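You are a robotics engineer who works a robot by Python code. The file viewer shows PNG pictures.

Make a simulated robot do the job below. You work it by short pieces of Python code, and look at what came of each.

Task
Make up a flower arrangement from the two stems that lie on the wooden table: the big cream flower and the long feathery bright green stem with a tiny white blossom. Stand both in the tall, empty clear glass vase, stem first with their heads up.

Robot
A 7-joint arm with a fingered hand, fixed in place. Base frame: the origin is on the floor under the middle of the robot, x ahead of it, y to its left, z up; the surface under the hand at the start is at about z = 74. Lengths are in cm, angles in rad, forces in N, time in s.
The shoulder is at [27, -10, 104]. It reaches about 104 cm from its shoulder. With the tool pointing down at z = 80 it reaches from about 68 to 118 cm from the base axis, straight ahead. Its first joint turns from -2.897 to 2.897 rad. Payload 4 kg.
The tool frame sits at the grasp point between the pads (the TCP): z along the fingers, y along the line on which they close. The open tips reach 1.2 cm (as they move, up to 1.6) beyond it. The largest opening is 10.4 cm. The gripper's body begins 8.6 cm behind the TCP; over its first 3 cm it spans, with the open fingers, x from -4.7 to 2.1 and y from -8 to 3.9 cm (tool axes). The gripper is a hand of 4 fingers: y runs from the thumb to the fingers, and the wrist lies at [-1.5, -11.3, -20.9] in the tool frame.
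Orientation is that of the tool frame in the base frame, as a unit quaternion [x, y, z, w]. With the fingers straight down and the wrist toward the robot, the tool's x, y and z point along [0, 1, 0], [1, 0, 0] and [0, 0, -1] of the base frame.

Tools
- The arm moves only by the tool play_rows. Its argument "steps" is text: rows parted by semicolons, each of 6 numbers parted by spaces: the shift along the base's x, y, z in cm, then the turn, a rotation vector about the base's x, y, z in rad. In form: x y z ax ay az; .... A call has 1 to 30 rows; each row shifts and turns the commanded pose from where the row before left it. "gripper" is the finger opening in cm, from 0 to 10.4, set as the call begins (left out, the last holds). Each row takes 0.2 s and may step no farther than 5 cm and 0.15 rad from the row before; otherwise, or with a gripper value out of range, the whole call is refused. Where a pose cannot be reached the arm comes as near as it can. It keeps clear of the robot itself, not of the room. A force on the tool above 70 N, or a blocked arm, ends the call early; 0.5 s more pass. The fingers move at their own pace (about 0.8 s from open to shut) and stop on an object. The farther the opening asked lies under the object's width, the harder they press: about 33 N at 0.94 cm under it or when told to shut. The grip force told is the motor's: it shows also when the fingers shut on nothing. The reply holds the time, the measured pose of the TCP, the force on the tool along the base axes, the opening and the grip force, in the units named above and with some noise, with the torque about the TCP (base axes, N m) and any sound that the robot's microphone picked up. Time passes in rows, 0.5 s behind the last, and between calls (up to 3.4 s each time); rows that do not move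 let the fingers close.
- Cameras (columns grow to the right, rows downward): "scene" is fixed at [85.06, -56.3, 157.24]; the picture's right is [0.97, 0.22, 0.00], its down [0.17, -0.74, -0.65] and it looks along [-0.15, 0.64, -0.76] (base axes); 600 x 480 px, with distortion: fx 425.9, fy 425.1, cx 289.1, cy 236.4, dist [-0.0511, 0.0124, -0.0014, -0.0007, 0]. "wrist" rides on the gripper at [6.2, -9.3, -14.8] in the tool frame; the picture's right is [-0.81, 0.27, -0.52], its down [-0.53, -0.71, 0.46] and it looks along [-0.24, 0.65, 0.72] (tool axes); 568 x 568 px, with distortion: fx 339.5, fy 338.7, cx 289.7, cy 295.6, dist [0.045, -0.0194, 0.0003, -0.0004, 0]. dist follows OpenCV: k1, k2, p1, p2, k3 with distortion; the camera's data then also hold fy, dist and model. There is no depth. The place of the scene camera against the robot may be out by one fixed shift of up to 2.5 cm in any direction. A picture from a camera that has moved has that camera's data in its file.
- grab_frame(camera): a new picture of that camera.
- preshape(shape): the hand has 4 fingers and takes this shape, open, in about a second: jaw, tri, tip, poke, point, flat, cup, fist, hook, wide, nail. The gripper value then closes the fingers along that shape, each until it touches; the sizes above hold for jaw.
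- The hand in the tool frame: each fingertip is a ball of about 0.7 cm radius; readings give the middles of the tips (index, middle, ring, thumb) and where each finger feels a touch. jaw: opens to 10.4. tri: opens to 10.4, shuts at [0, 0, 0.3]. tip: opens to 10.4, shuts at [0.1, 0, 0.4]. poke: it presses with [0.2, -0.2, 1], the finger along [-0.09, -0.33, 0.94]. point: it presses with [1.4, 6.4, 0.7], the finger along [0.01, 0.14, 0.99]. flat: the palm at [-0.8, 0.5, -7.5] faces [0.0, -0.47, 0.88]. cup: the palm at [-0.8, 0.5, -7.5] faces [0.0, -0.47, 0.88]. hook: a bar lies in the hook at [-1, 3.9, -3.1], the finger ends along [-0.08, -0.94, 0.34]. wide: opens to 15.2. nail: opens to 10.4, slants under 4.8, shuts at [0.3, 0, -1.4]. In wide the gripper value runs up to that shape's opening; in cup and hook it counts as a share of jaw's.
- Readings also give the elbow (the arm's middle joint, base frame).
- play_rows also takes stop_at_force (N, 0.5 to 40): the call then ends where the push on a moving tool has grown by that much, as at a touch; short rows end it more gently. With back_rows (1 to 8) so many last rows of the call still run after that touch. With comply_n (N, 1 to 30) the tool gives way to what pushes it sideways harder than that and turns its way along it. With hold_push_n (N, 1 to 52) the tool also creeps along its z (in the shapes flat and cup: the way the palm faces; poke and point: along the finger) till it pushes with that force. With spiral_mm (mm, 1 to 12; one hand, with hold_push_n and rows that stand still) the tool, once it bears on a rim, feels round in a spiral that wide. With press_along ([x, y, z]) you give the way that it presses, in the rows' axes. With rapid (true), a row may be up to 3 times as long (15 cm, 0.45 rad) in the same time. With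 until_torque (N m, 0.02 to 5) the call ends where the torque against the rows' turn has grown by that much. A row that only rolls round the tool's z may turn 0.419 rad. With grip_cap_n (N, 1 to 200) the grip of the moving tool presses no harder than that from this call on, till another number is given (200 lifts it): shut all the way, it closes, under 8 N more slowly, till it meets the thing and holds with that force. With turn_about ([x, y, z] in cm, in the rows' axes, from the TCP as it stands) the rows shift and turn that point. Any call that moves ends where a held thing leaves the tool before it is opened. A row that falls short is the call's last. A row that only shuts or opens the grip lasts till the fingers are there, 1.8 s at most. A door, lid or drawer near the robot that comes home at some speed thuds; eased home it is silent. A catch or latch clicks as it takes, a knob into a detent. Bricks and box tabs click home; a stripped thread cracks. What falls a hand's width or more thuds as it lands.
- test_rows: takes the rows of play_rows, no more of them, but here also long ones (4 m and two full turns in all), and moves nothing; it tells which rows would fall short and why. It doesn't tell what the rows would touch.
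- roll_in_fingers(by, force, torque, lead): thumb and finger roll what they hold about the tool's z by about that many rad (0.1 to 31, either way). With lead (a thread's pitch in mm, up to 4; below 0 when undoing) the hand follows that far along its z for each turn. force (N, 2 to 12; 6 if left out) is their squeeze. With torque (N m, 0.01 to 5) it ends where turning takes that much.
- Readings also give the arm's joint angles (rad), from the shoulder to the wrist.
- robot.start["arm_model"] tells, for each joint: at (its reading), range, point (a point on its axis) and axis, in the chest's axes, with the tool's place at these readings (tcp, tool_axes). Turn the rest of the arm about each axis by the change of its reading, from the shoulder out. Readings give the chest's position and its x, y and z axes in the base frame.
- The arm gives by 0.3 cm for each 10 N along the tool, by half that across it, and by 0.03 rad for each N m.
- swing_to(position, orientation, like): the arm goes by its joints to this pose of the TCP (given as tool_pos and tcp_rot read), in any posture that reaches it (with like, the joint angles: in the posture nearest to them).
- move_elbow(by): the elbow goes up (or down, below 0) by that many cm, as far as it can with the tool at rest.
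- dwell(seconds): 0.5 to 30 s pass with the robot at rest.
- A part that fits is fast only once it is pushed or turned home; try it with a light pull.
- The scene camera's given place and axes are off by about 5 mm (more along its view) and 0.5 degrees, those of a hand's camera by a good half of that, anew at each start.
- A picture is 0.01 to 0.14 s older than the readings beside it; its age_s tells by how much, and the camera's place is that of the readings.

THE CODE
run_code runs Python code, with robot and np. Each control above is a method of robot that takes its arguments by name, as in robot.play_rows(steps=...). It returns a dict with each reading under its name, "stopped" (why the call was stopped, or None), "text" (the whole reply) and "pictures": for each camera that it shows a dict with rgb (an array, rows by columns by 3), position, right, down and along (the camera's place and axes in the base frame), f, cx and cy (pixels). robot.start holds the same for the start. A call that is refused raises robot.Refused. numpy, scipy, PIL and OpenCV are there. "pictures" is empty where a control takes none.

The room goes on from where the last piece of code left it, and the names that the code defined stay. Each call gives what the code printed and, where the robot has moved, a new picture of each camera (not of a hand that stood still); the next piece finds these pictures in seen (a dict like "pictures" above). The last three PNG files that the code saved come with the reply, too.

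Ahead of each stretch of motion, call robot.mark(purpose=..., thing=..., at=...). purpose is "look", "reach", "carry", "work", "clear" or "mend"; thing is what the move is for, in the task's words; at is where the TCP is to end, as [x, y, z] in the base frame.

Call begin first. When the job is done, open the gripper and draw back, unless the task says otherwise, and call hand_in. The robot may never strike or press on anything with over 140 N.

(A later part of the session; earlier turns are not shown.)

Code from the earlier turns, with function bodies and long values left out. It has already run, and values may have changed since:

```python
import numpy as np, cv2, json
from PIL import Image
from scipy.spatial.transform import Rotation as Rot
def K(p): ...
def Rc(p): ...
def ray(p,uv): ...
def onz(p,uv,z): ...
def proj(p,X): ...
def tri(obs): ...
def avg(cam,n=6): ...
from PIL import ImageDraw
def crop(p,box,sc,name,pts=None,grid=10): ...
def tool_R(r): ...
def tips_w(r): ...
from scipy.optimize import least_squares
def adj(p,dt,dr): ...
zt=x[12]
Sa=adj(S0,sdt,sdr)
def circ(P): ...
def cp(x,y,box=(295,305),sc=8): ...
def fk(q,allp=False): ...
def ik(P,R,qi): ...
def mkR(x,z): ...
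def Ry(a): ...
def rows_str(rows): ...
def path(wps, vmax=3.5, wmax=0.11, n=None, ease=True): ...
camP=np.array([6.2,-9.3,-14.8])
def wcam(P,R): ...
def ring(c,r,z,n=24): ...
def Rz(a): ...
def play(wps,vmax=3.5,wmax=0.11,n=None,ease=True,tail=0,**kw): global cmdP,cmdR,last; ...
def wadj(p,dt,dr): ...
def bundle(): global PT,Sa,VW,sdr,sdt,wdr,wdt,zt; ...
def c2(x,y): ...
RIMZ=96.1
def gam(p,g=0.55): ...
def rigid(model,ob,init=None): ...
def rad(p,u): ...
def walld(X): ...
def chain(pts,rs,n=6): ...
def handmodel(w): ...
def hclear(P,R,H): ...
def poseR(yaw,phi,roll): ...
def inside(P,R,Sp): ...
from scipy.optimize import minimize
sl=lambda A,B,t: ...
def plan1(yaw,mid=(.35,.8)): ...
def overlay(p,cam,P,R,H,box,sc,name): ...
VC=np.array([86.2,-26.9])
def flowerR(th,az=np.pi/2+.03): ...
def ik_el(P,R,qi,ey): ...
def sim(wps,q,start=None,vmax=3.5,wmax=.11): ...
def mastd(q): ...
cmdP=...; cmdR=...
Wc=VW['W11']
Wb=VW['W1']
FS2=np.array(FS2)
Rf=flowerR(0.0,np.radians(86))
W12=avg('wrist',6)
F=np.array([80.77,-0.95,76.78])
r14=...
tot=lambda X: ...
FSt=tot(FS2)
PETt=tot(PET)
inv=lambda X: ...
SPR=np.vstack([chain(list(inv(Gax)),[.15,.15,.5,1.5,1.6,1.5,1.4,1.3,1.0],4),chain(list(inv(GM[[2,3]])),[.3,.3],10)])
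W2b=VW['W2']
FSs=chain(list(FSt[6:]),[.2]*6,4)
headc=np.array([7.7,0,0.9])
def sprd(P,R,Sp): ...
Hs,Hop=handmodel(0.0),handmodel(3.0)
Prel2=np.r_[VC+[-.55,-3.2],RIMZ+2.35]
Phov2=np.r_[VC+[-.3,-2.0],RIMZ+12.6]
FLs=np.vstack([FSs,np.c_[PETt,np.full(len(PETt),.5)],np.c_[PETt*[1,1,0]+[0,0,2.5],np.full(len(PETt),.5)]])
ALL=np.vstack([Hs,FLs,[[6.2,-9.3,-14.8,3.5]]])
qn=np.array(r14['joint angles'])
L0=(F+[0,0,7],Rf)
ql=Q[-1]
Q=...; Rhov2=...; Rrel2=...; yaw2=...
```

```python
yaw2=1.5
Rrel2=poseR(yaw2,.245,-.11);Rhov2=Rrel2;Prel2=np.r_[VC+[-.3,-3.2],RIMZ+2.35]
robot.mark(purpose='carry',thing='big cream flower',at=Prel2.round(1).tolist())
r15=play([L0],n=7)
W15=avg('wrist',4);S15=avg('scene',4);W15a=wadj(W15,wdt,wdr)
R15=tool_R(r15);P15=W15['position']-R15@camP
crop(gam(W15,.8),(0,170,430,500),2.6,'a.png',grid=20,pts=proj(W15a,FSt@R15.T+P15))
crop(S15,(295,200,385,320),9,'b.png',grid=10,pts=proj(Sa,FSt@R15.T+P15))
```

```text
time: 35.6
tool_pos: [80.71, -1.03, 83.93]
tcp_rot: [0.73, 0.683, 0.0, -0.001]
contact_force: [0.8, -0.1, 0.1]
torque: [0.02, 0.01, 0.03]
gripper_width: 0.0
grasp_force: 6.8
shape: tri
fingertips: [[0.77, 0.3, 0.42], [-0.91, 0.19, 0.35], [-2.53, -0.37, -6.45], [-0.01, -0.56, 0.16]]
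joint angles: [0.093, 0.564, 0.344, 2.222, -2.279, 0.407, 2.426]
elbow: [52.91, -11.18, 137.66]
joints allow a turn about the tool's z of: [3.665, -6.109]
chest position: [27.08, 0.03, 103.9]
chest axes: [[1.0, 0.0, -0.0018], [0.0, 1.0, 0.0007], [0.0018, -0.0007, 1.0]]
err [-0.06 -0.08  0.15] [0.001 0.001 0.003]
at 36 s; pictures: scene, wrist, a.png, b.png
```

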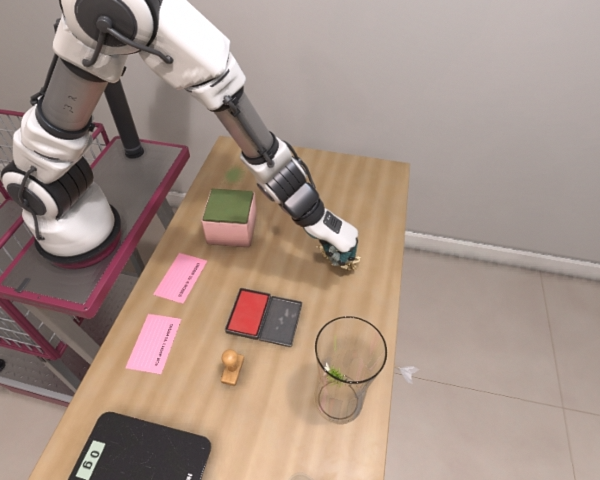

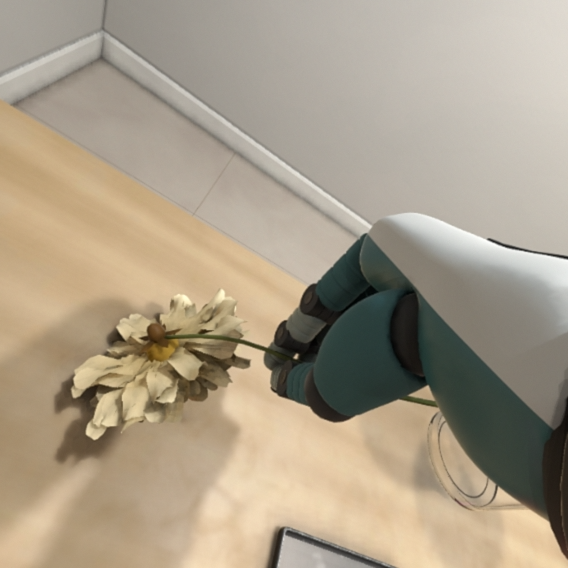

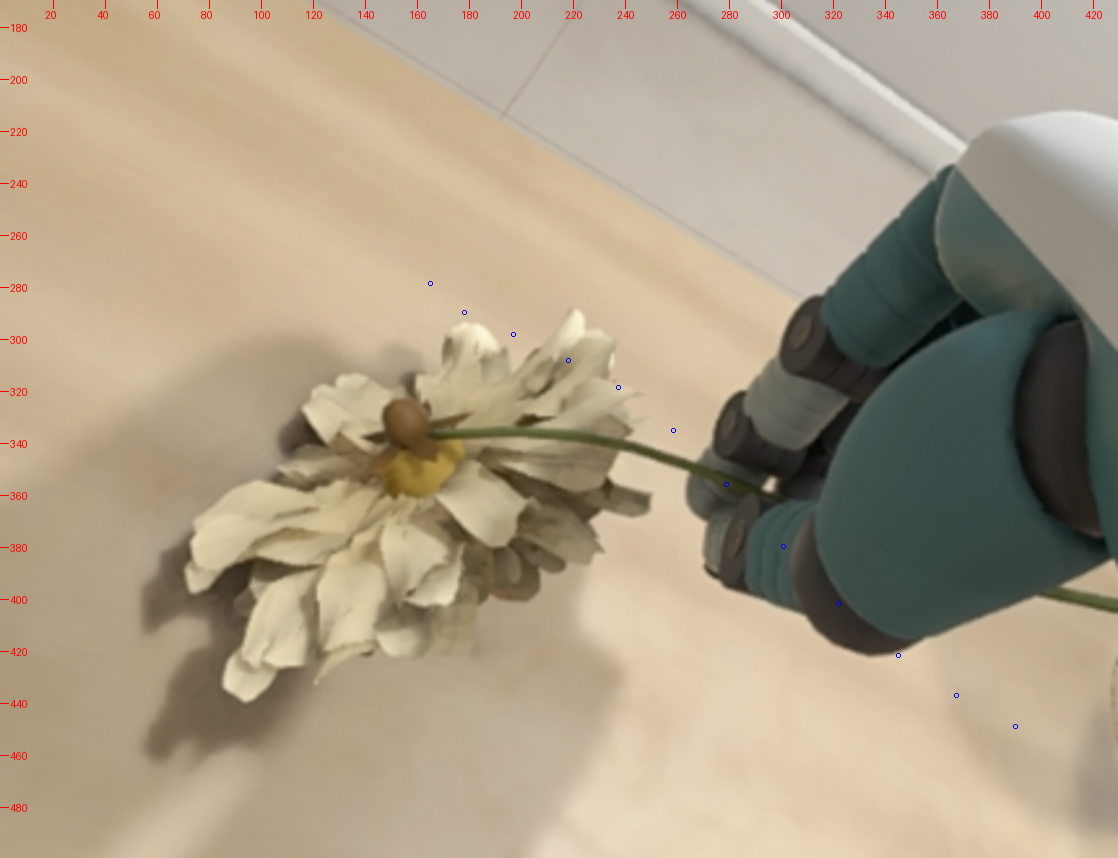

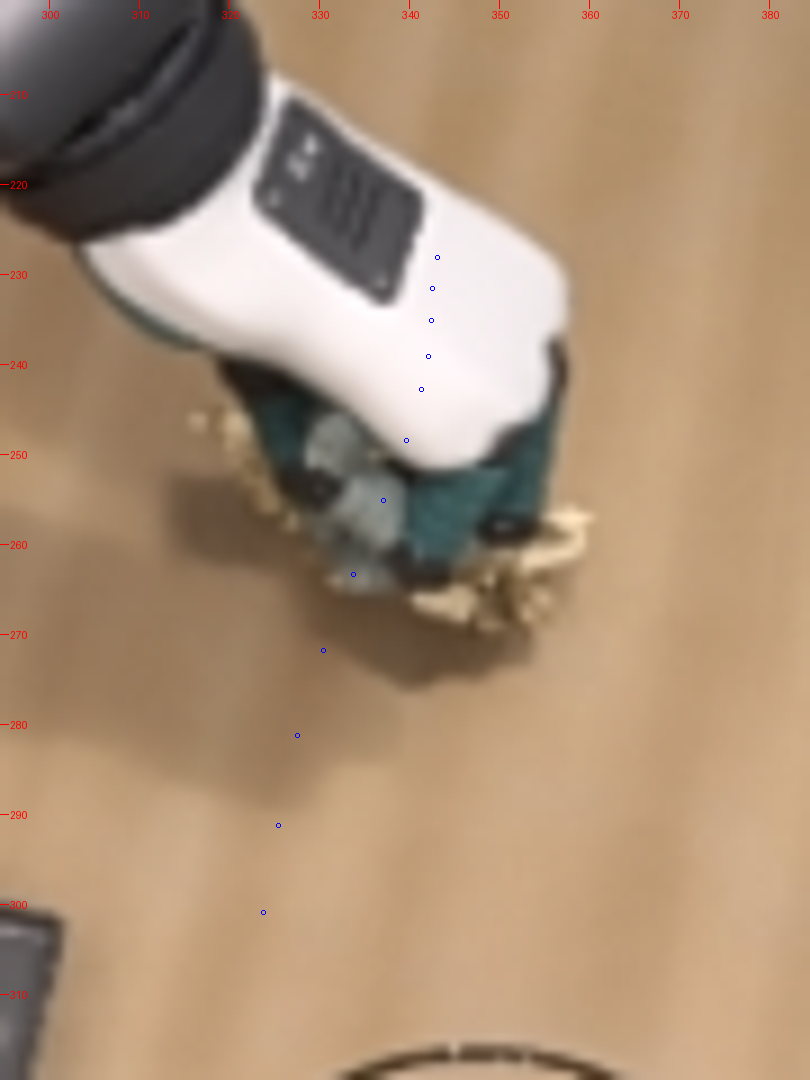

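```python
W12a=wadj(W12,wdt,wdr)
# better head outline from the two wrist views + scene
pp={'a':((193,293.5),(202,262),(353,267)),'b':((203,352),(232,328),(338.5,269)),'c':((174,400),(208,383),(329.5,270.5)),'d':((85,250),(61,236.5),(348,234)),
    'e':((48,437),(62,448),(311.8,248)),'f':((142,258),(131,234.5),(355.5,242.5)),'g':((135,440),(172,439),(317,264.5)),'h':((37,284),(16,286),(343,233)),'i':((22,385),(13,386),(319,239)),'j':((11,324),(0,325),(325,234.5))}
HP={}
for k,(a_,b_,c_) in pp.items():
    X,res=tri([(Wc,a_),(W12a,b_),(Sa,c_)]);X2,res2=tri([(Wc,a_),(W12a,b_)]);HP[k]=X;print(k,X.round(1),res,X2.round(1))
st15=[cp(*a,(0,170),2.6) for a in [(430,436),(500,432),(560,434),(620,444),(690,467),(750,488),(1045,593),(1115,606)]]
dn=np.vstack([np.linspace(FS2[i],FS2[i+1],30) for i in range(len(FS2)-1)]);c=FS2[6]
def f(x):
    R=Rot.from_rotvec(x[3:]).as_matrix();T=lambda X:(X-c)@R.T+x[:3]
    uv=proj(W15a,T(dn));r=[np.linalg.norm(uv-u,axis=1).min() for u in st15]
    return np.r_[r,proj(W15a,T(FS2[0]))[0]-(156,332.5),(proj(W15a,T(HP['i']))[0]-(92,438))/3,np.linalg.norm(T(dn)-(P15+[0,0,.4]),axis=1).min()*4]
o=least_squares(f,np.r_[P15,-.7,0,0]);print(o.fun.round(1),o.x.round(2))
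R=Rot.from_rotvec(o.x[3:]).as_matrix();T=lambda X:(X-c)@R.T+o.x[:3]
print(T(FS2).round(1));print({k:T(v).round(1).tolist() for k,v in HP.items()})
crop(gam(W15,.8),(40,260,460,460),2.6,'a.png',grid=20,pts=proj(W15a,T(np.vstack([FS2,list(HP.values())]))))
```

```text
a [85.7  4.8 76.1] [0.53 1.03 1.47] [84.7  5.6 78.5]
b [82.3  2.  77. ] [0.44 0.4  0.83] [82.4  2.3 77.5]
c [79.6  1.7 75.5] [0.27 0.31 0.08] [78.8  2.5 77.6]
d [82.3 11.8 77.8] [0.05 0.1  0.08] [82.1 11.8 78.2]
e [74.4  6.7 76.3] [0.05 0.07 0.03] [74.3  6.7 76.6]
f [84.4  9.4 77.9] [0.06 0.1  0.06] [84.1  9.4 78.4]
g [76.3  2.5 75.7] [0.13 0.15 0.14] [76.1  2.8 76.6]
h [80.3 12.3 76.4] [0.48 0.49 0.9 ] [79.5 12.  77.1]
i [75.6  9.3 77. ] [0.13 0.18 0.08] [75.4  9.3 77.8]
j [77.3 11.2 77.1] [0.22 0.34 0.53] [77.6 11.4 76.9]
[ 1.6  1.8  1.9  1.6  0.5  0.   1.2  0.8  1.4  1.6 -4.4 -7.9  2.6] [ 8.057e+01 -5.200e-01  8.489e+01 -5.900e-01 -3.000e-01  2.000e-02]
[[ 80.1   5.7  81.8]
 [ 80.2   5.   82. ]
 [ 80.4   4.2  82.5]
 [ 80.6   3.3  83.1]
 [ 80.6   2.4  83.8]
 [ 80.6   1.1  84.4]
 [ 80.6  -0.5  84.9]
 [ 80.5  -2.5  85.4]
 [ 80.4  -4.4  86. ]
 [ 80.5  -6.5  86.8]
 [ 80.7  -8.5  87.7]
 [ 81.  -10.4  88.7]]
{'a': [85.8, 3.8, 82.9], 'b': [82.1, 1.6, 84.2], 'c': [79.9, 0.3, 82.5], 'd': [82.5, 10.2, 79.5], 'e': [75.0, 4.3, 78.9], 'f': [84.3, 8.5, 81.4], 'g': [76.8, 0.7, 81.3], 'h': [81.0, 9.6, 77.5], 'i': [76.2, 7.0, 78.4], 'j': [77.8, 8.8, 77.9]}
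at 36 s; pictures: a.png
```

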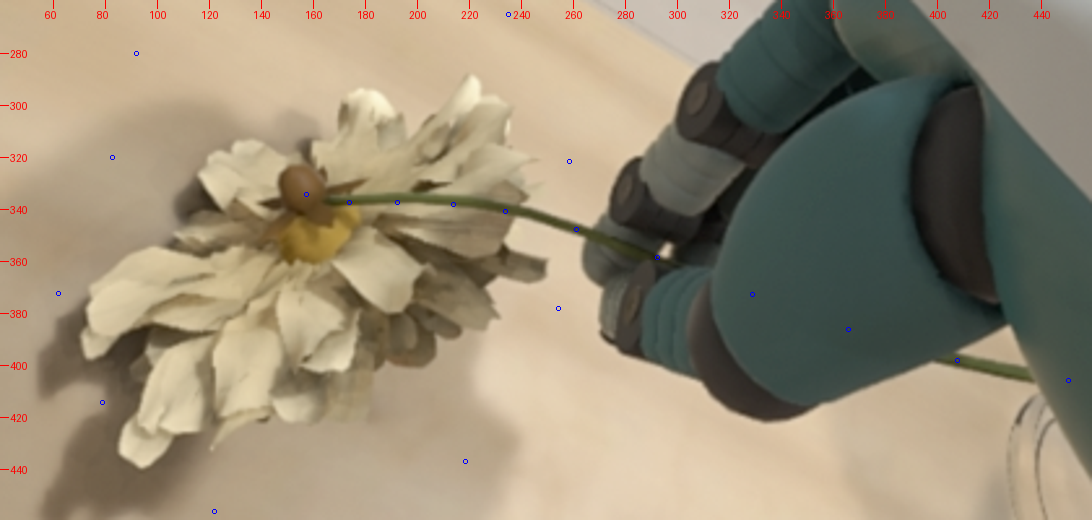

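```python
robot.mark(purpose='mend',thing='big cream flower',at=(F+[0,0,-.3]).round(1).tolist())
r16=play([(F+[0,0,-.3],Rf)],n=9,stop_at_force=3)
W16=avg('wrist',4);S16=avg('scene',4);W16a=wadj(W16,wdt,wdr)
crop(gam(W16,.8),(0,170,430,500),2.6,'a.png',grid=20,pts=proj(W16a,FS2))
crop(S16,(295,210,385,330),9,'b.png',grid=10)
```

```text
time: 39.1
tool_pos: [80.72, -1.05, 76.54]
tcp_rot: [0.73, 0.683, 0.0, 0.0]
contact_force: [0.7, 0.4, -0.7]
torque: [-0.01, 0.0, 0.02]
gripper_width: 0.0
grasp_force: 7.3
shape: tri
fingertips: [[0.83, 0.2, 0.43], [-0.87, 0.13, 0.34], [-2.53, -0.37, -6.45], [-0.01, -0.56, 0.16]]
joint angles: [0.15, 0.759, 0.407, 2.21, -2.459, 0.572, 2.545]
elbow: [58.7, -13.09, 131.85]
joints allow a turn about the tool's z of: [3.665, -6.109]
chest position: [27.08, 0.02, 103.9]
chest axes: [[1.0, 0.0, -0.0019], [0.0, 1.0, 0.0007], [0.0019, -0.0007, 1.0]]
err [-0.05 -0.1   0.06] [0.    0.    0.003]
at 39 s; pictures: scene, wrist, a.png, b.png
```

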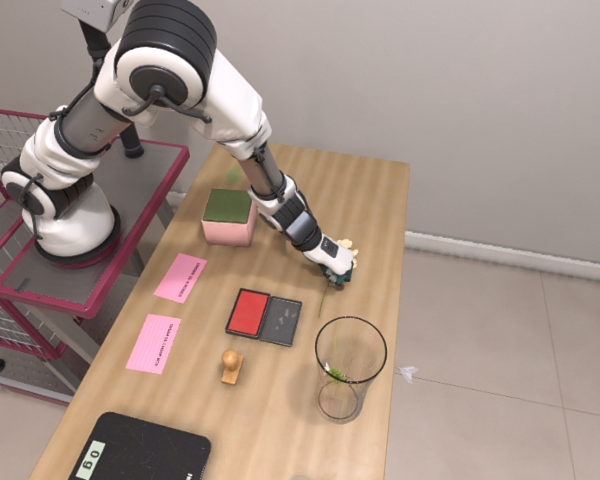

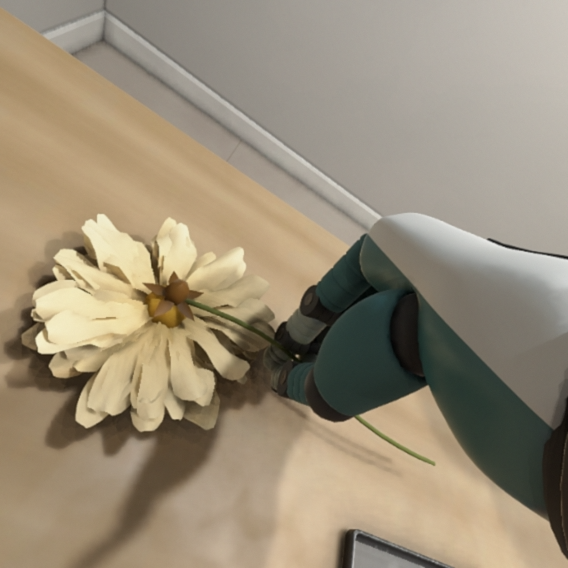

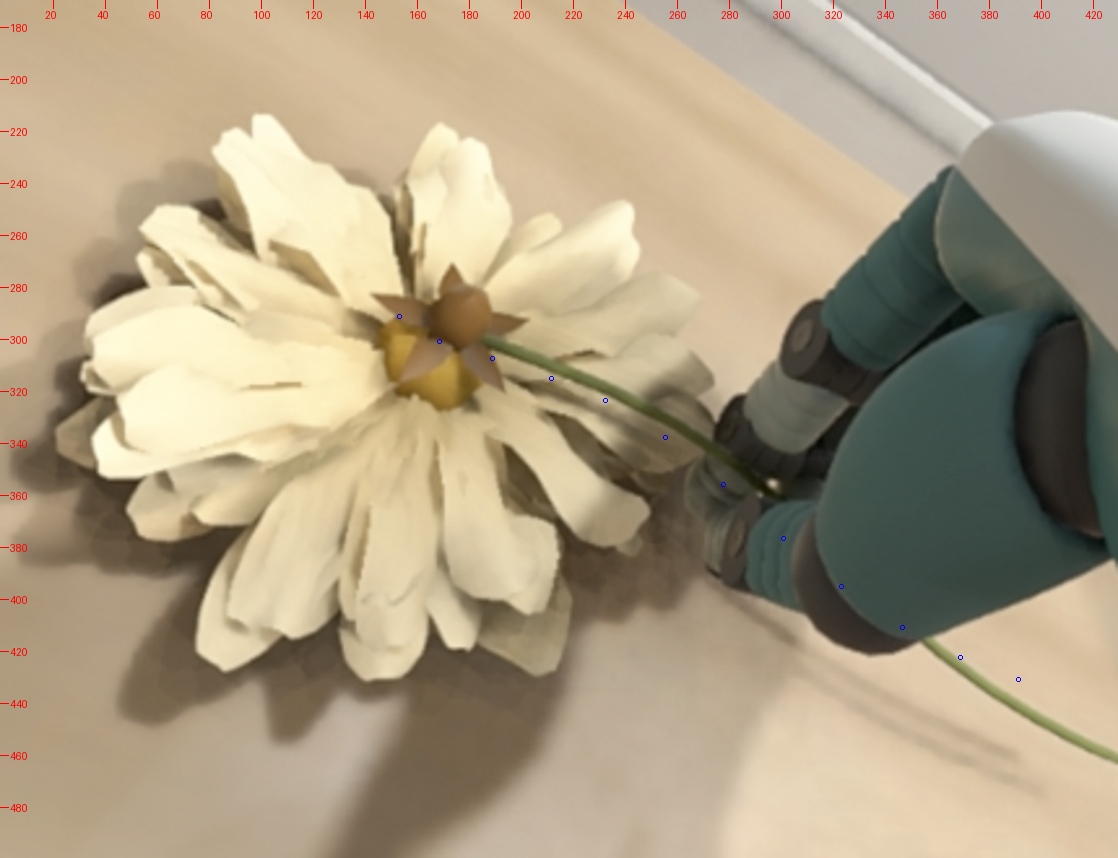

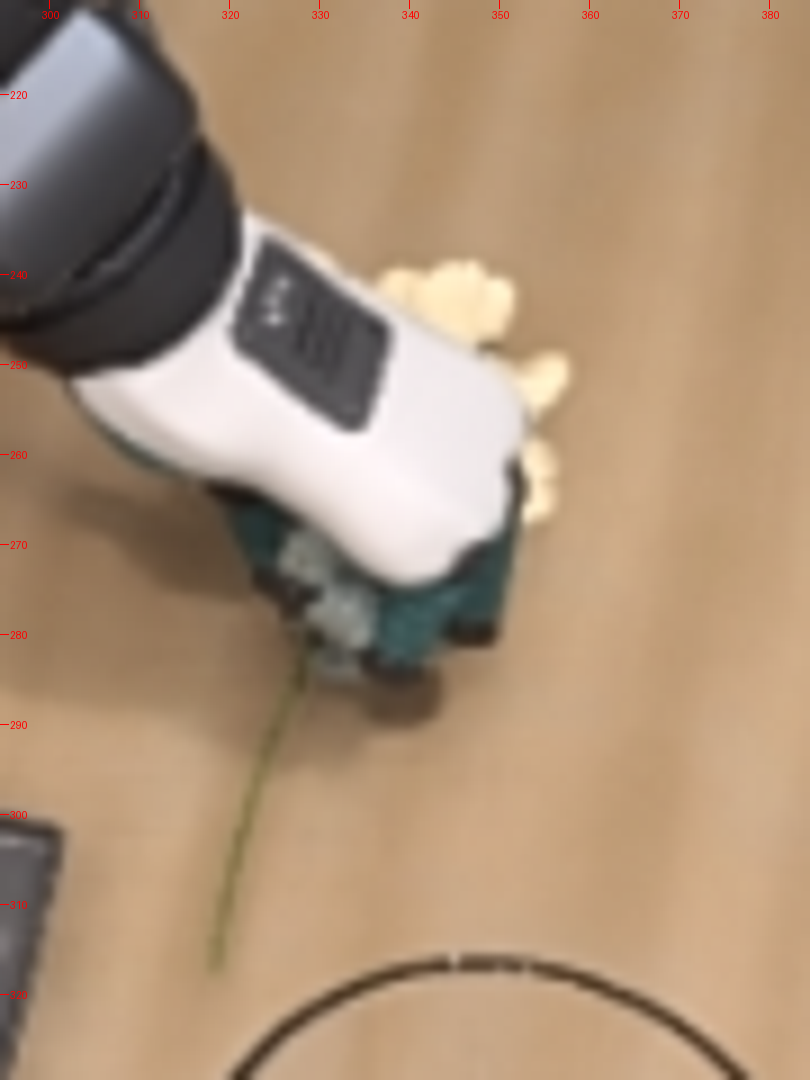

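```python
Rh=flowerR(0.0,np.radians(85));Hh=np.array([80.6,5.4,82.5])
rows,PP,RR=path([(cmdP,cmdR),(cmdP+[0,0,3.2],cmdR),(Hh,Rh)],n=7)
rows=np.vstack([np.zeros((3,6)),rows])
robot.mark(purpose='mend',thing='big cream flower',at=[80.6,5.4,75.6])
r17=robot.play_rows(steps=rows_str(rows),gripper=2.6);print(r17['text']);cmdP,cmdR=Hh,Rh
r18=robot.preshape(shape='wide');print(r18['text'])
W18=avg('wrist',6);S18=avg('scene',6);W18a=wadj(W18,wdt,wdr)
R18=tool_R(r18);P18=W18['position']-R18@camP;print(P18)
crop(gam(W18,.8),(80,230,450,568),3,'a.png',grid=20)
crop(S18,(290,200,390,335),8,'b.png',grid=10,pts=proj(Sa,tips_w(r18)))
```

```text
time: 42.4
tool_pos: [80.52, 5.27, 82.49]
tcp_rot: [0.737, 0.676, 0.002, -0.001]
contact_force: [-0.2, -0.3, -0.6]
torque: [-0.02, -0.01, 0.0]
gripper_width: 2.52
grasp_force: 0.1
shape: tri
fingertips: [[0.93, 1.99, 0.37], [-0.95, 2.07, 0.37], [-2.51, -0.71, -5.54], [-0.06, -2.1, 0.34]]
joint angles: [-0.068, 0.616, 0.325, 2.169, -2.119, 0.471, 2.403]
elbow: [54.27, -6.99, 136.37]
joints allow a turn about the tool's z of: [3.491, -6.283]
chest position: [27.08, 0.05, 103.9]
chest axes: [[1.0, -0.0001, -0.0018], [0.0001, 1.0, 0.0005], [0.0018, -0.0005, 1.0]]
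time: 43.3
tool_pos: [80.49, 5.29, 82.51]
tcp_rot: [0.737, 0.676, 0.002, -0.001]
contact_force: [0.5, 0.1, 0.3]
torque: [0.01, 0.0, 0.03]
gripper_width: 14.91
grasp_force: 0.0
shape: wide
fingertips: [[0.62, 8.17, -1.29], [-1.17, 8.21, -1.19], [-2.8, 7.87, -1.37], [-0.13, -8.32, -1.35]]
joint angles: [-0.068, 0.616, 0.326, 2.171, -2.121, 0.471, 2.405]
elbow: [54.39, -6.76, 136.25]
chest position: [27.08, 0.05, 103.9]
chest axes: [[1.0, 0.0, -0.0018], [0.0, 1.0, 0.0005], [0.0018, -0.0005, 1.0]]
[80.59470999  5.37344508 82.49492926]
at 43 s; pictures: scene, wrist, a.png, b.png
```

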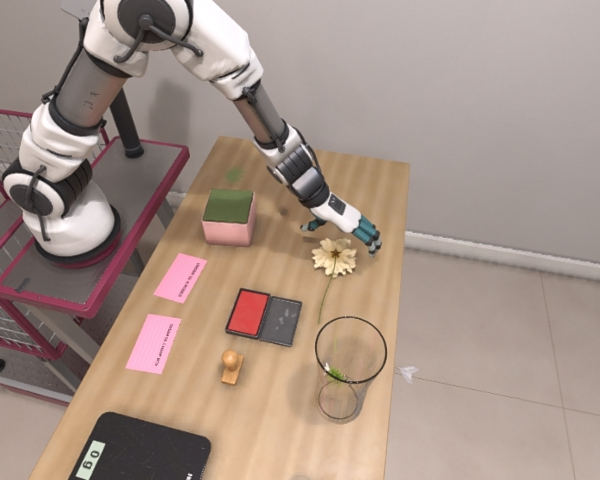

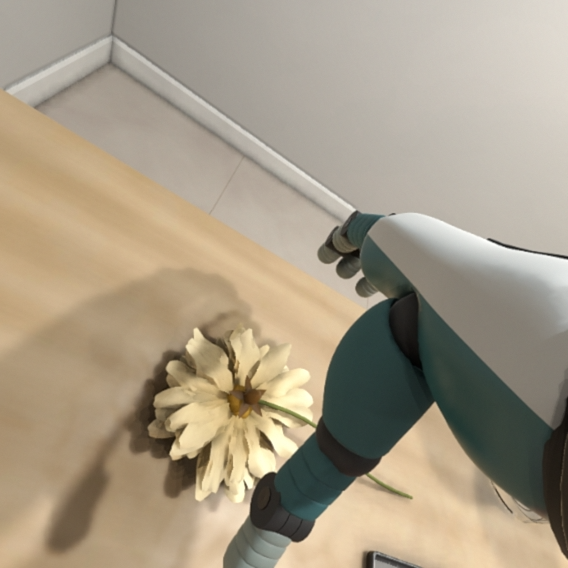

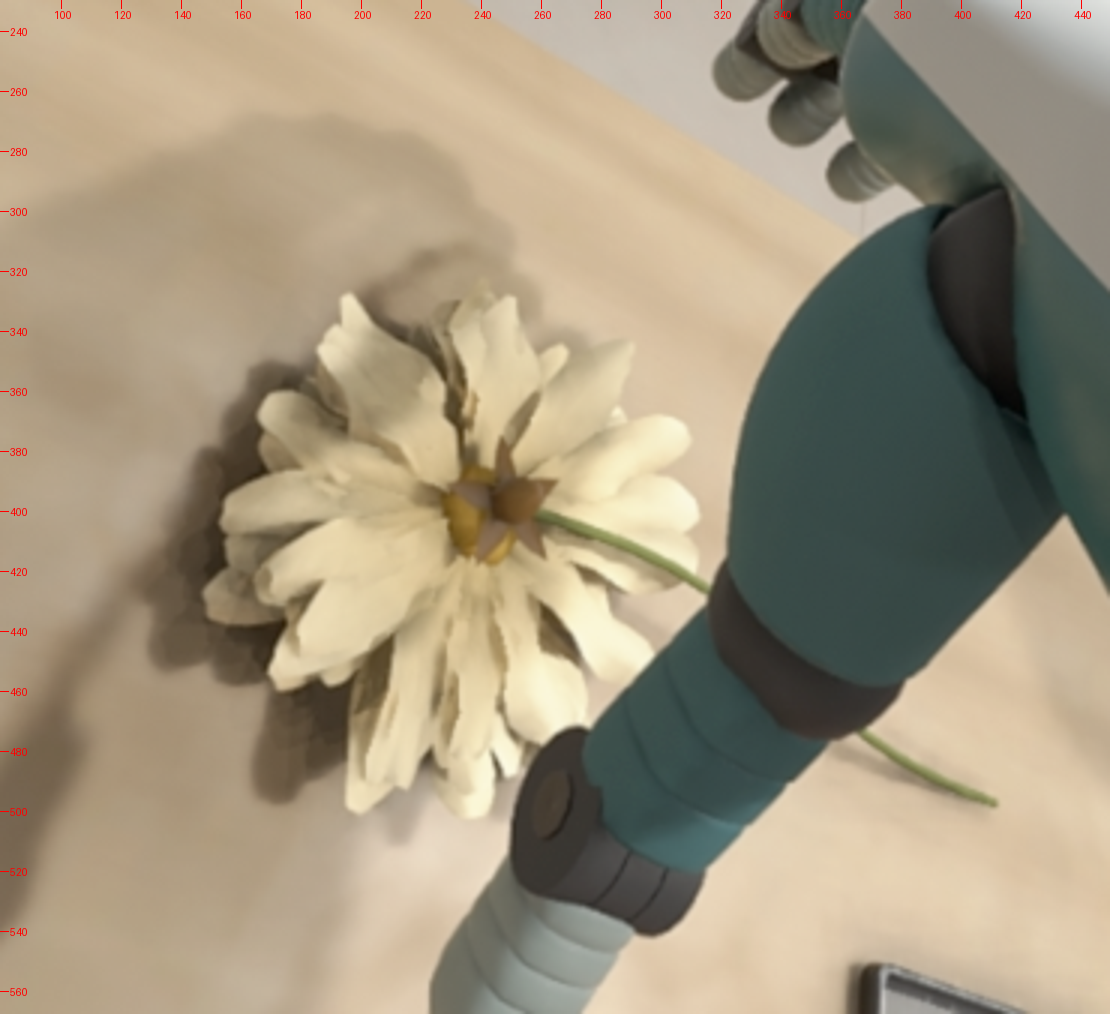

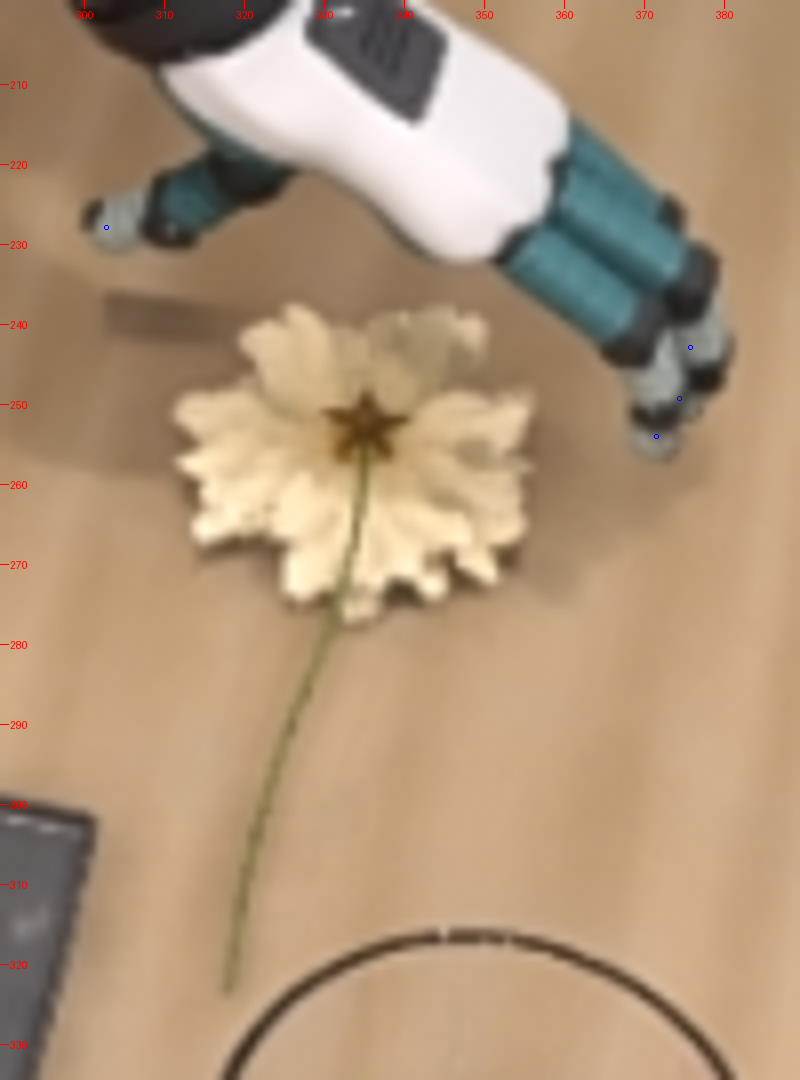

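```python
kn,_=tri([(Sa,(335,252.5)),(W18a,(252,397.5))]);ft,_=tri([(Sa,(318,323.5)),(W18a,(411.5,497.5))]);print(kn.round(2),ft.round(2))
d0=(FS2[0]-FS2[-1])[:2];d1=(kn-ft)[:2];ang=np.arctan2(d1[1],d1[0])-np.arctan2(d0[1],d0[0]);print('turn',np.degrees(ang),'azimuth',np.degrees(np.arctan2(d1[1],d1[0])))
T=lambda X:(np.array(X)-FS2[0])@Rz(ang).T+np.r_[kn[:2],FS2[0][2]]
pairs={'e':((311.5,251),(196,500)),'e2':((311.5,257.5),(236,502)),'d':((350,240),(195,327)),'a':((351,272),(290,344)),'a2':((344,274),(309,372)),'f':((356,249),(249,328)),'i':((319.5,242),(170,457)),'j':((326,237.5),(153,403)),'k':((355.5,265),(267,345))}
for k,(a_,b_) in pairs.items():
    X,res=tri([(Sa,a_),(W18a,b_)]);print(k,X.round(1),res)
# outline from the scene picture
im=S18['rgb'].astype(int);m=((im[...,0]+im[...,1]>430)&(im[...,0]-im[...,2]>25)).astype(np.uint8);m[:236]=0;m[280:]=0;m[:,:308]=0;m[:,360:]=0
cs_,_=cv2.findContours(m,cv2.RETR_EXTERNAL,cv2.CHAIN_APPROX_NONE);C=np.vstack([c_[:,0] for c_ in cs_])
import PIL
top=Image.new('RGB',(800,800),'white');d=ImageDraw.Draw(top);tp=lambda X:(400+(X[0]-80)*40,400-(X[1]-4)*40)
for z,col in ((76.3,'orange'),):
    for u in C: x_,y_=tp(onz(Sa,u,z));d.ellipse([x_-3,y_-3,x_+3,y_+3],fill=col)
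d.line([tp(p) for p in T(FS2)],fill='green',width=4)
for k,(a_,b_) in pairs.items(): d.text(tp(tri([(Sa,a_),(W18a,b_)])[0]),k,fill='blue')
for g in range(70,91,2): d.text(tp((g,-5.5)),str(g),fill='black')
for g in range(-4,14,2): d.text(tp((70.2,g)),str(g),fill='black')
top.save('a.png')
```

```text
[80.04  5.28 77.83] [ 79.38 -11.89  74.29]
turn -5.5588948003414735 azimuth 87.7741082473557
e [74.4  6.  75.9] [0.1 0.1]
e2 [74.8  3.8 76.3] [0.09 0.09]
d [83.  10.2 77.4] [0.05 0.05]
a [85.2  2.5 76. ] [0.78 0.78]
a2 [83.5  0.9 76.7] [0.53 0.53]
f [84.5  7.1 78.1] [0.27 0.27]
i [75.8  8.4 76.8] [0.15 0.15]
j [77.5 10.3 76.9] [0.33 0.33]
k [85.2  4.5 75.6] [0.05 0.05]
at 43 s; pictures: a.png
```

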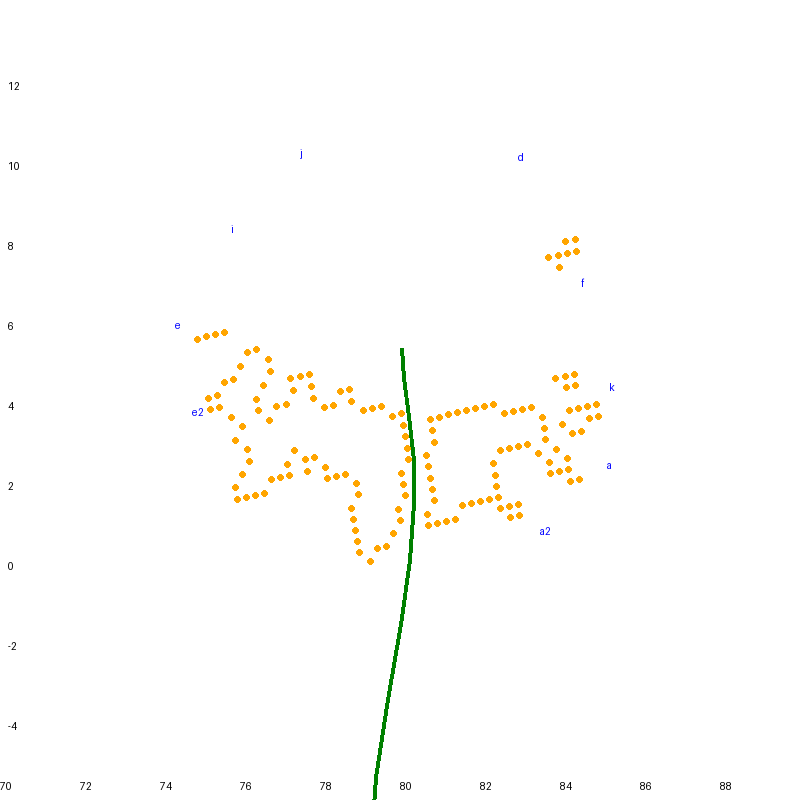

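```python
Rh=flowerR(0.0,np.radians(86));Hg=np.array([79.9,5.5,75.7])
robot.mark(purpose='reach',thing='big cream flower',at=Hg.round(1).tolist())
r19=play([(Hg+[0,0,3],Rh),(Hg,Rh)],n=7,gripper=13.2)
print(tips_w(r19).round(2))
if r19['stopped'] is None:
    r20=robot.play_rows(steps='; '.join(['0 0 0 0 0 0']*12),gripper=0,grip_cap_n=4);print(r20['text']);print(tips_w(r20).round(2))
W20=avg('wrist',6);S20=avg('scene',6);W20a=wadj(W20,wdt,wdr)
crop(gam(W20,.7),(150,230,520,568),3,'a.png',grid=20,pts=proj(W20a,T(FS2)))
crop(S20,(290,210,390,335),8,'b.png',grid=10)
```

```text
time: 45.2
tool_pos: [79.85, 5.44, 75.94]
tcp_rot: [0.731, 0.682, 0.001, -0.002]
contact_force: [0.4, 0.1, -0.1]
torque: [0.0, -0.01, 0.01]
gripper_width: 13.21
grasp_force: 0.0
shape: wide
fingertips: [[0.62, 7.26, -0.67], [-1.14, 7.25, -0.48], [-2.71, 7.37, -0.73], [-0.06, -7.3, -0.67]]
joint angles: [-0.024, 0.778, 0.379, 2.18, -2.327, 0.607, 2.564]
elbow: [59.14, -7.6, 131.85]
joints allow a turn about the tool's z of: [3.491, -6.283]
chest position: [27.08, 0.05, 103.9]
chest axes: [[1.0, 0.0, -0.0019], [0.0, 1.0, 0.0005], [0.0019, -0.0005, 1.0]]
err [-0.05 -0.06  0.24] [0.004 0.001 0.   ]
[[87.14  5.55 76.6 ]
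 [87.    3.8  76.4 ]
 [87.02  2.22 76.65]
 [72.56  5.88 76.62]]
time: 48.9
tool_pos: [79.81, 5.4, 75.93]
tcp_rot: [0.732, 0.681, 0.0, -0.003]
contact_force: [0.0, 0.2, 2.2]
mean force: [-0.26, 0.03, 0.85]
torque: [0.04, 0.0, -0.01]
gripper_width: 10.12
grasp_force: 4.3
shape: wide
fingertips: [[0.6, 5.53, 0.37], [-1.19, 5.16, 0.43], [-2.71, 4.96, 0.01], [0.02, -6.12, 0.09]]
touch: [[0.57, 4.28, -1.93], [-1.06, 4.43, 0.4], [-2.35, 4.38, 0.03], [-0.02, -5.42, -0.31]]
joint angles: [-0.024, 0.777, 0.379, 2.18, -2.325, 0.606, 2.562]
elbow: [59.4, -7.45, 131.45]
joints allow a turn about the tool's z of: [3.491, -6.283]
chest position: [27.08, 0.05, 103.9]
chest axes: [[1.0, 0.0, -0.0018], [0.0, 1.0, 0.0005], [0.0018, -0.0005, 1.0]]
[[85.37  5.6  75.54]
 [84.87  3.84 75.47]
 [84.56  2.34 75.89]
 [73.71  5.86 75.87]]
at 49 s; pictures: scene, wrist, a.png, b.png
```

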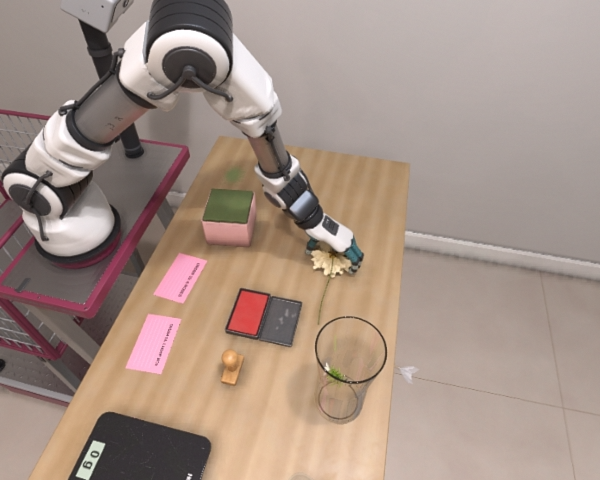

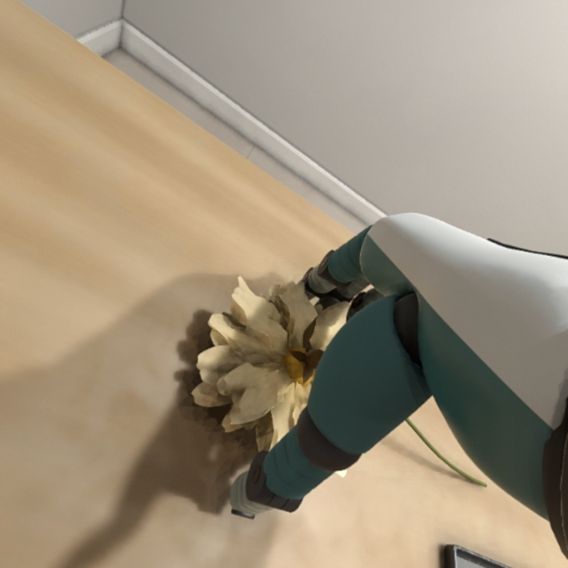

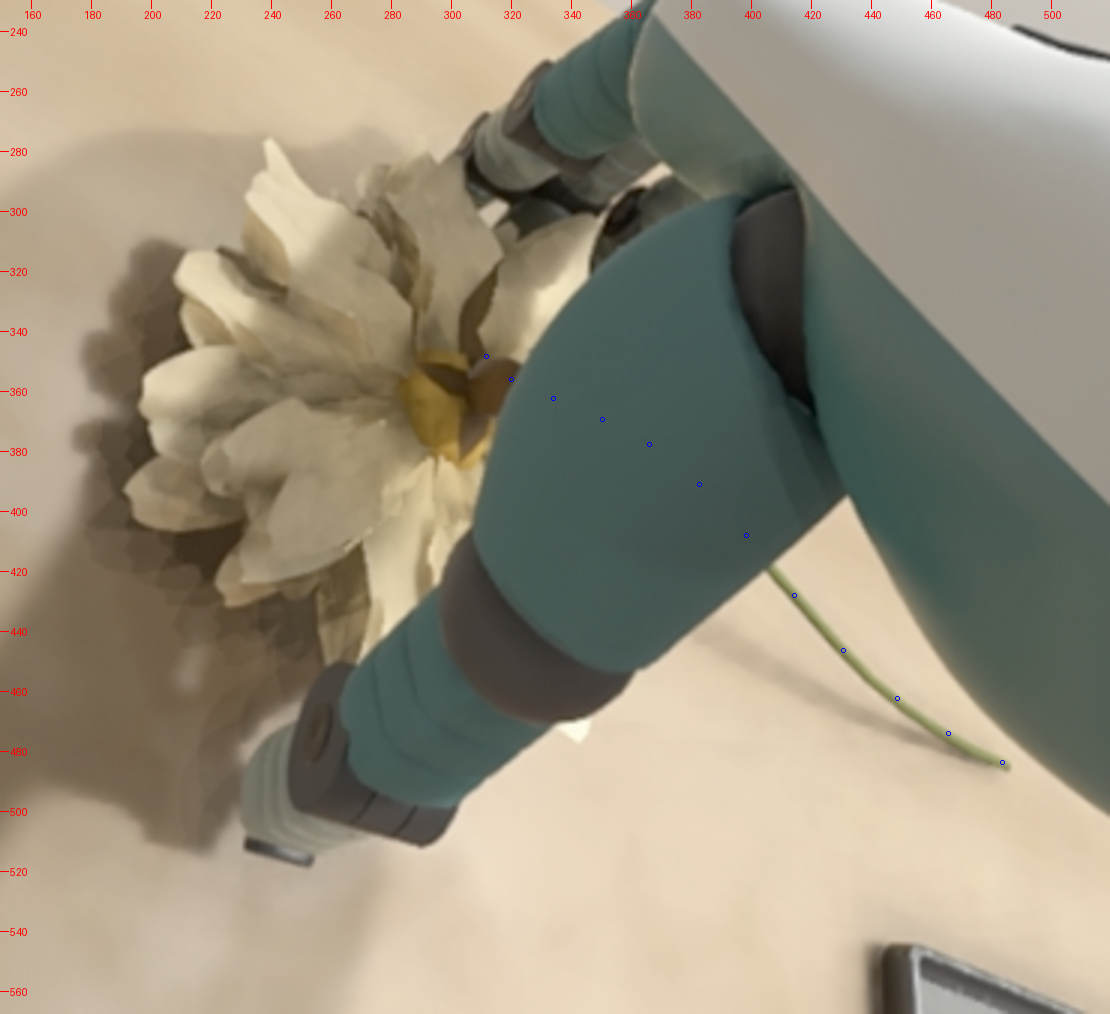

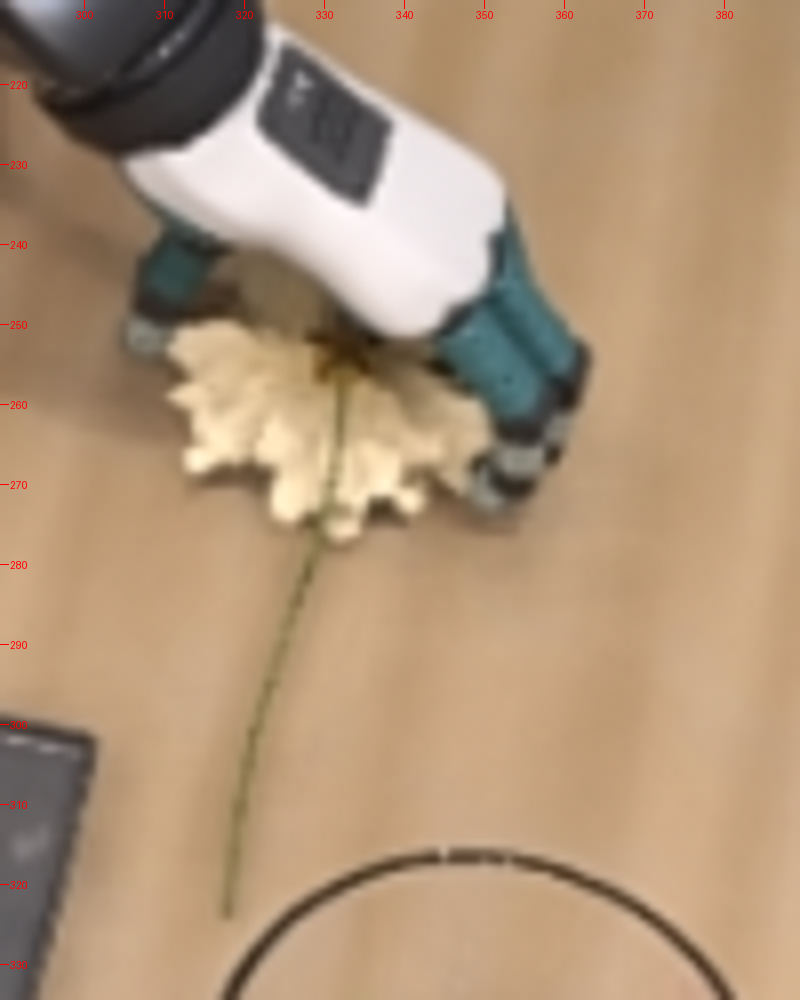

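```python
R20=tool_R(r20);P20=W20['position']-R20@camP
ft2,_=tri([(Sa,(318,323.8)),(W20a,(486,485))]);kn2,_=tri([(Sa,(332,254)),(W20a,(315,361))]);print(ft2.round(2),kn2.round(2))
Fb=T(FS2);Fb=Fb+np.outer(np.linspace(1,0,len(Fb)),kn2-Fb[0])+np.outer(np.linspace(0,1,len(Fb)),ft2-Fb[-1])
FSt=(Fb-P20)@R20;print(FSt.round(2))
FSs=chain(list(FSt[3:]),[.2]*9,4)
tt=np.linspace(0,2*np.pi,24,endpoint=False);hc_t=np.array([-.2,-.45,0])
HD=np.vstack([np.c_[hc_t[0]+r_*np.cos(tt),hc_t[1]+r_*np.sin(tt),z_+0.14*r_*np.cos(tt)*-1,np.full(24,.3)] for r_,z_ in ((5.0,-.6),(4.6,.6),(3,1.5))])
def widehand(dy):
    return np.vstack([chain([(-3.2,2.4,-8),(-3.2,5.7+dy*.6,-4.8),(-2.9,5.9+dy,-2),(-2.7,5+dy,0)],[1.2,1.05,.9,.75]),
      chain([(-0.8,2.6,-8),(-1,6+dy*.6,-4.8),(-1.1,6.1+dy,-1.8),(-1.2,5.2+dy,.4)],[1.1,1,.85,.75]),
      chain([(1.3,2.4,-8),(1,5.8+dy*.6,-4.8),(.7,6+dy,-1.8),(.6,5.5+dy,.4)],[1.1,1,.85,.75]),
      chain([(0,-4.5,-9),(0,-5-dy*.4,-4.6),(0,-5.6-dy*.8,-2),(0,-6.1-dy,0.1)],[2,1.3,1.05,.8]),
      chain([(-3.2,2.4,-8),(-3.2,-3,-15)],[1.5,1.5]),chain([(-3.2,-0.5,-8),(-3.2,-6,-12.5)],[1.5,1.5]),chain([(-1.5,-6,-14),(-1.5,-11.3,-20.9)],[3.8,4.5])])
Wh0,Wh1=widehand(0),widehand(1.5)
sol={}
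for yaw in (-.2,.1,.4,.7):
  best=None
  for init in ([0,0,4,.1,0],[1,0,4,.05,.1],[1,0,4,.05,-.1]):
    def un(x): return np.r_[VC+x[:2],RIMZ+x[2]],poseR(yaw,x[3],x[4])
    def con(x):
        P,R=un(x);hc=R@hc_t+P
        return np.r_[hclear(P,R,Wh0)-.7,hclear(P,R,Wh1)-.7,sprd(P,R,Wh1)-.5,inside(P,R,FSs)-.7,sprd(P,R,FSs)-.4,sprd(P+[0,0,3],R,FSs)-.3,sprd(P-[0,0,3],R,FSs)-.1,.8-np.linalg.norm(hc[:2]-VC)]
    o=minimize(lambda x:(un(x)[1]@hc_t+un(x)[0])[2],init,constraints={'type':'ineq','fun':con},method='SLSQP',bounds=[(-6,6),(-6,6),(-3,10),(-.2,.8),(-.3,.3)])
    if con(o.x).min()>-.05 and (best is None or o.fun<best.fun): best=o
  if best is None: print(yaw,None);continue
  P,R=un(best.x);sol[yaw]=(P,R);print(yaw,best.x.round(2),'foot',(R@FSt[-1]+P-np.r_[VC,zt]).round(1),'head',(R@hc_t+P-np.r_[VC,zt]).round(1),'head-sprig',[sprd(P-[0,0,d_],R,HD).min().round(1) for d_ in (0,1,2,3,4)],'head-glass',[inside(P-[0,0,d_],R,HD).min().round(1) for d_ in (0,1,2,3,4)])
```

```text
[ 79.42 -12.05  74.44] [79.54  4.83 77.75]
[[ -0.44  -0.23  -1.8 ]
 [ -1.14  -0.1   -1.5 ]
 [ -2.04   0.16  -1.44]
 [ -3.1    0.41  -1.42]
 [ -4.15   0.52  -1.47]
 [ -5.52   0.59  -1.25]
 [ -7.1    0.51  -0.86]
 [ -8.98   0.39  -0.28]
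 [-10.9    0.28   0.23]
 [-13.02   0.32   0.72]
 [-15.18   0.57   1.19]
 [-17.3    0.88   1.44]]
-0.2 [ 0.2  -0.16  4.47 -0.07 -0.02] foot [ 2.5 -1.8  9.3] head [ 0.3  0.3 26.2] head-sprig [np.float64(3.0), np.float64(2.6), np.float64(2.0), np.float64(1.5), np.float64(0.9)] head-glass [np.float64(1.2), np.float64(0.5), np.float64(0.2), np.float64(-0.3), np.float64(-0.3)]
0.1 [ 0.4  -1.17  4.16 -0.05  0.02] foot [ 2.7 -1.5  8.9] head [ 0.4 -0.7 26. ] head-sprig [np.float64(2.2), np.float64(2.0), np.float64(1.8), np.float64(1.5), np.float64(1.2)] head-glass [np.float64(0.7), np.float64(-0.0), np.float64(-0.3), np.float64(-0.5), np.float64(-0.6)]
0.4 [ 0.88 -0.79  3.85  0.02 -0.04] foot [ 2.6 -1.8  8.6] head [ 0.7 -0.4 25.6] head-sprig [np.float64(1.2), np.float64(0.8), np.float64(0.7), np.float64(0.4), np.float64(0.4)] head-glass [np.float64(0.6), np.float64(-0.1), np.float64(-0.3), np.float64(-0.4), np.float64(-0.6)]
0.7 [ 0.89 -0.86  3.61  0.06 -0.06] foot [ 2.4 -2.   8.3] head [ 0.6 -0.5 25.4] head-sprig [np.float64(0.5), np.float64(-0.1), np.float64(-0.2), np.float64(0.0), np.float64(-0.0)] head-glass [np.float64(0.3), np.float64(-0.3), np.float64(-0.3), np.float64(-0.6), np.float64(-0.8)]
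at 49 s; pictures: none, as the robot has not moved
```

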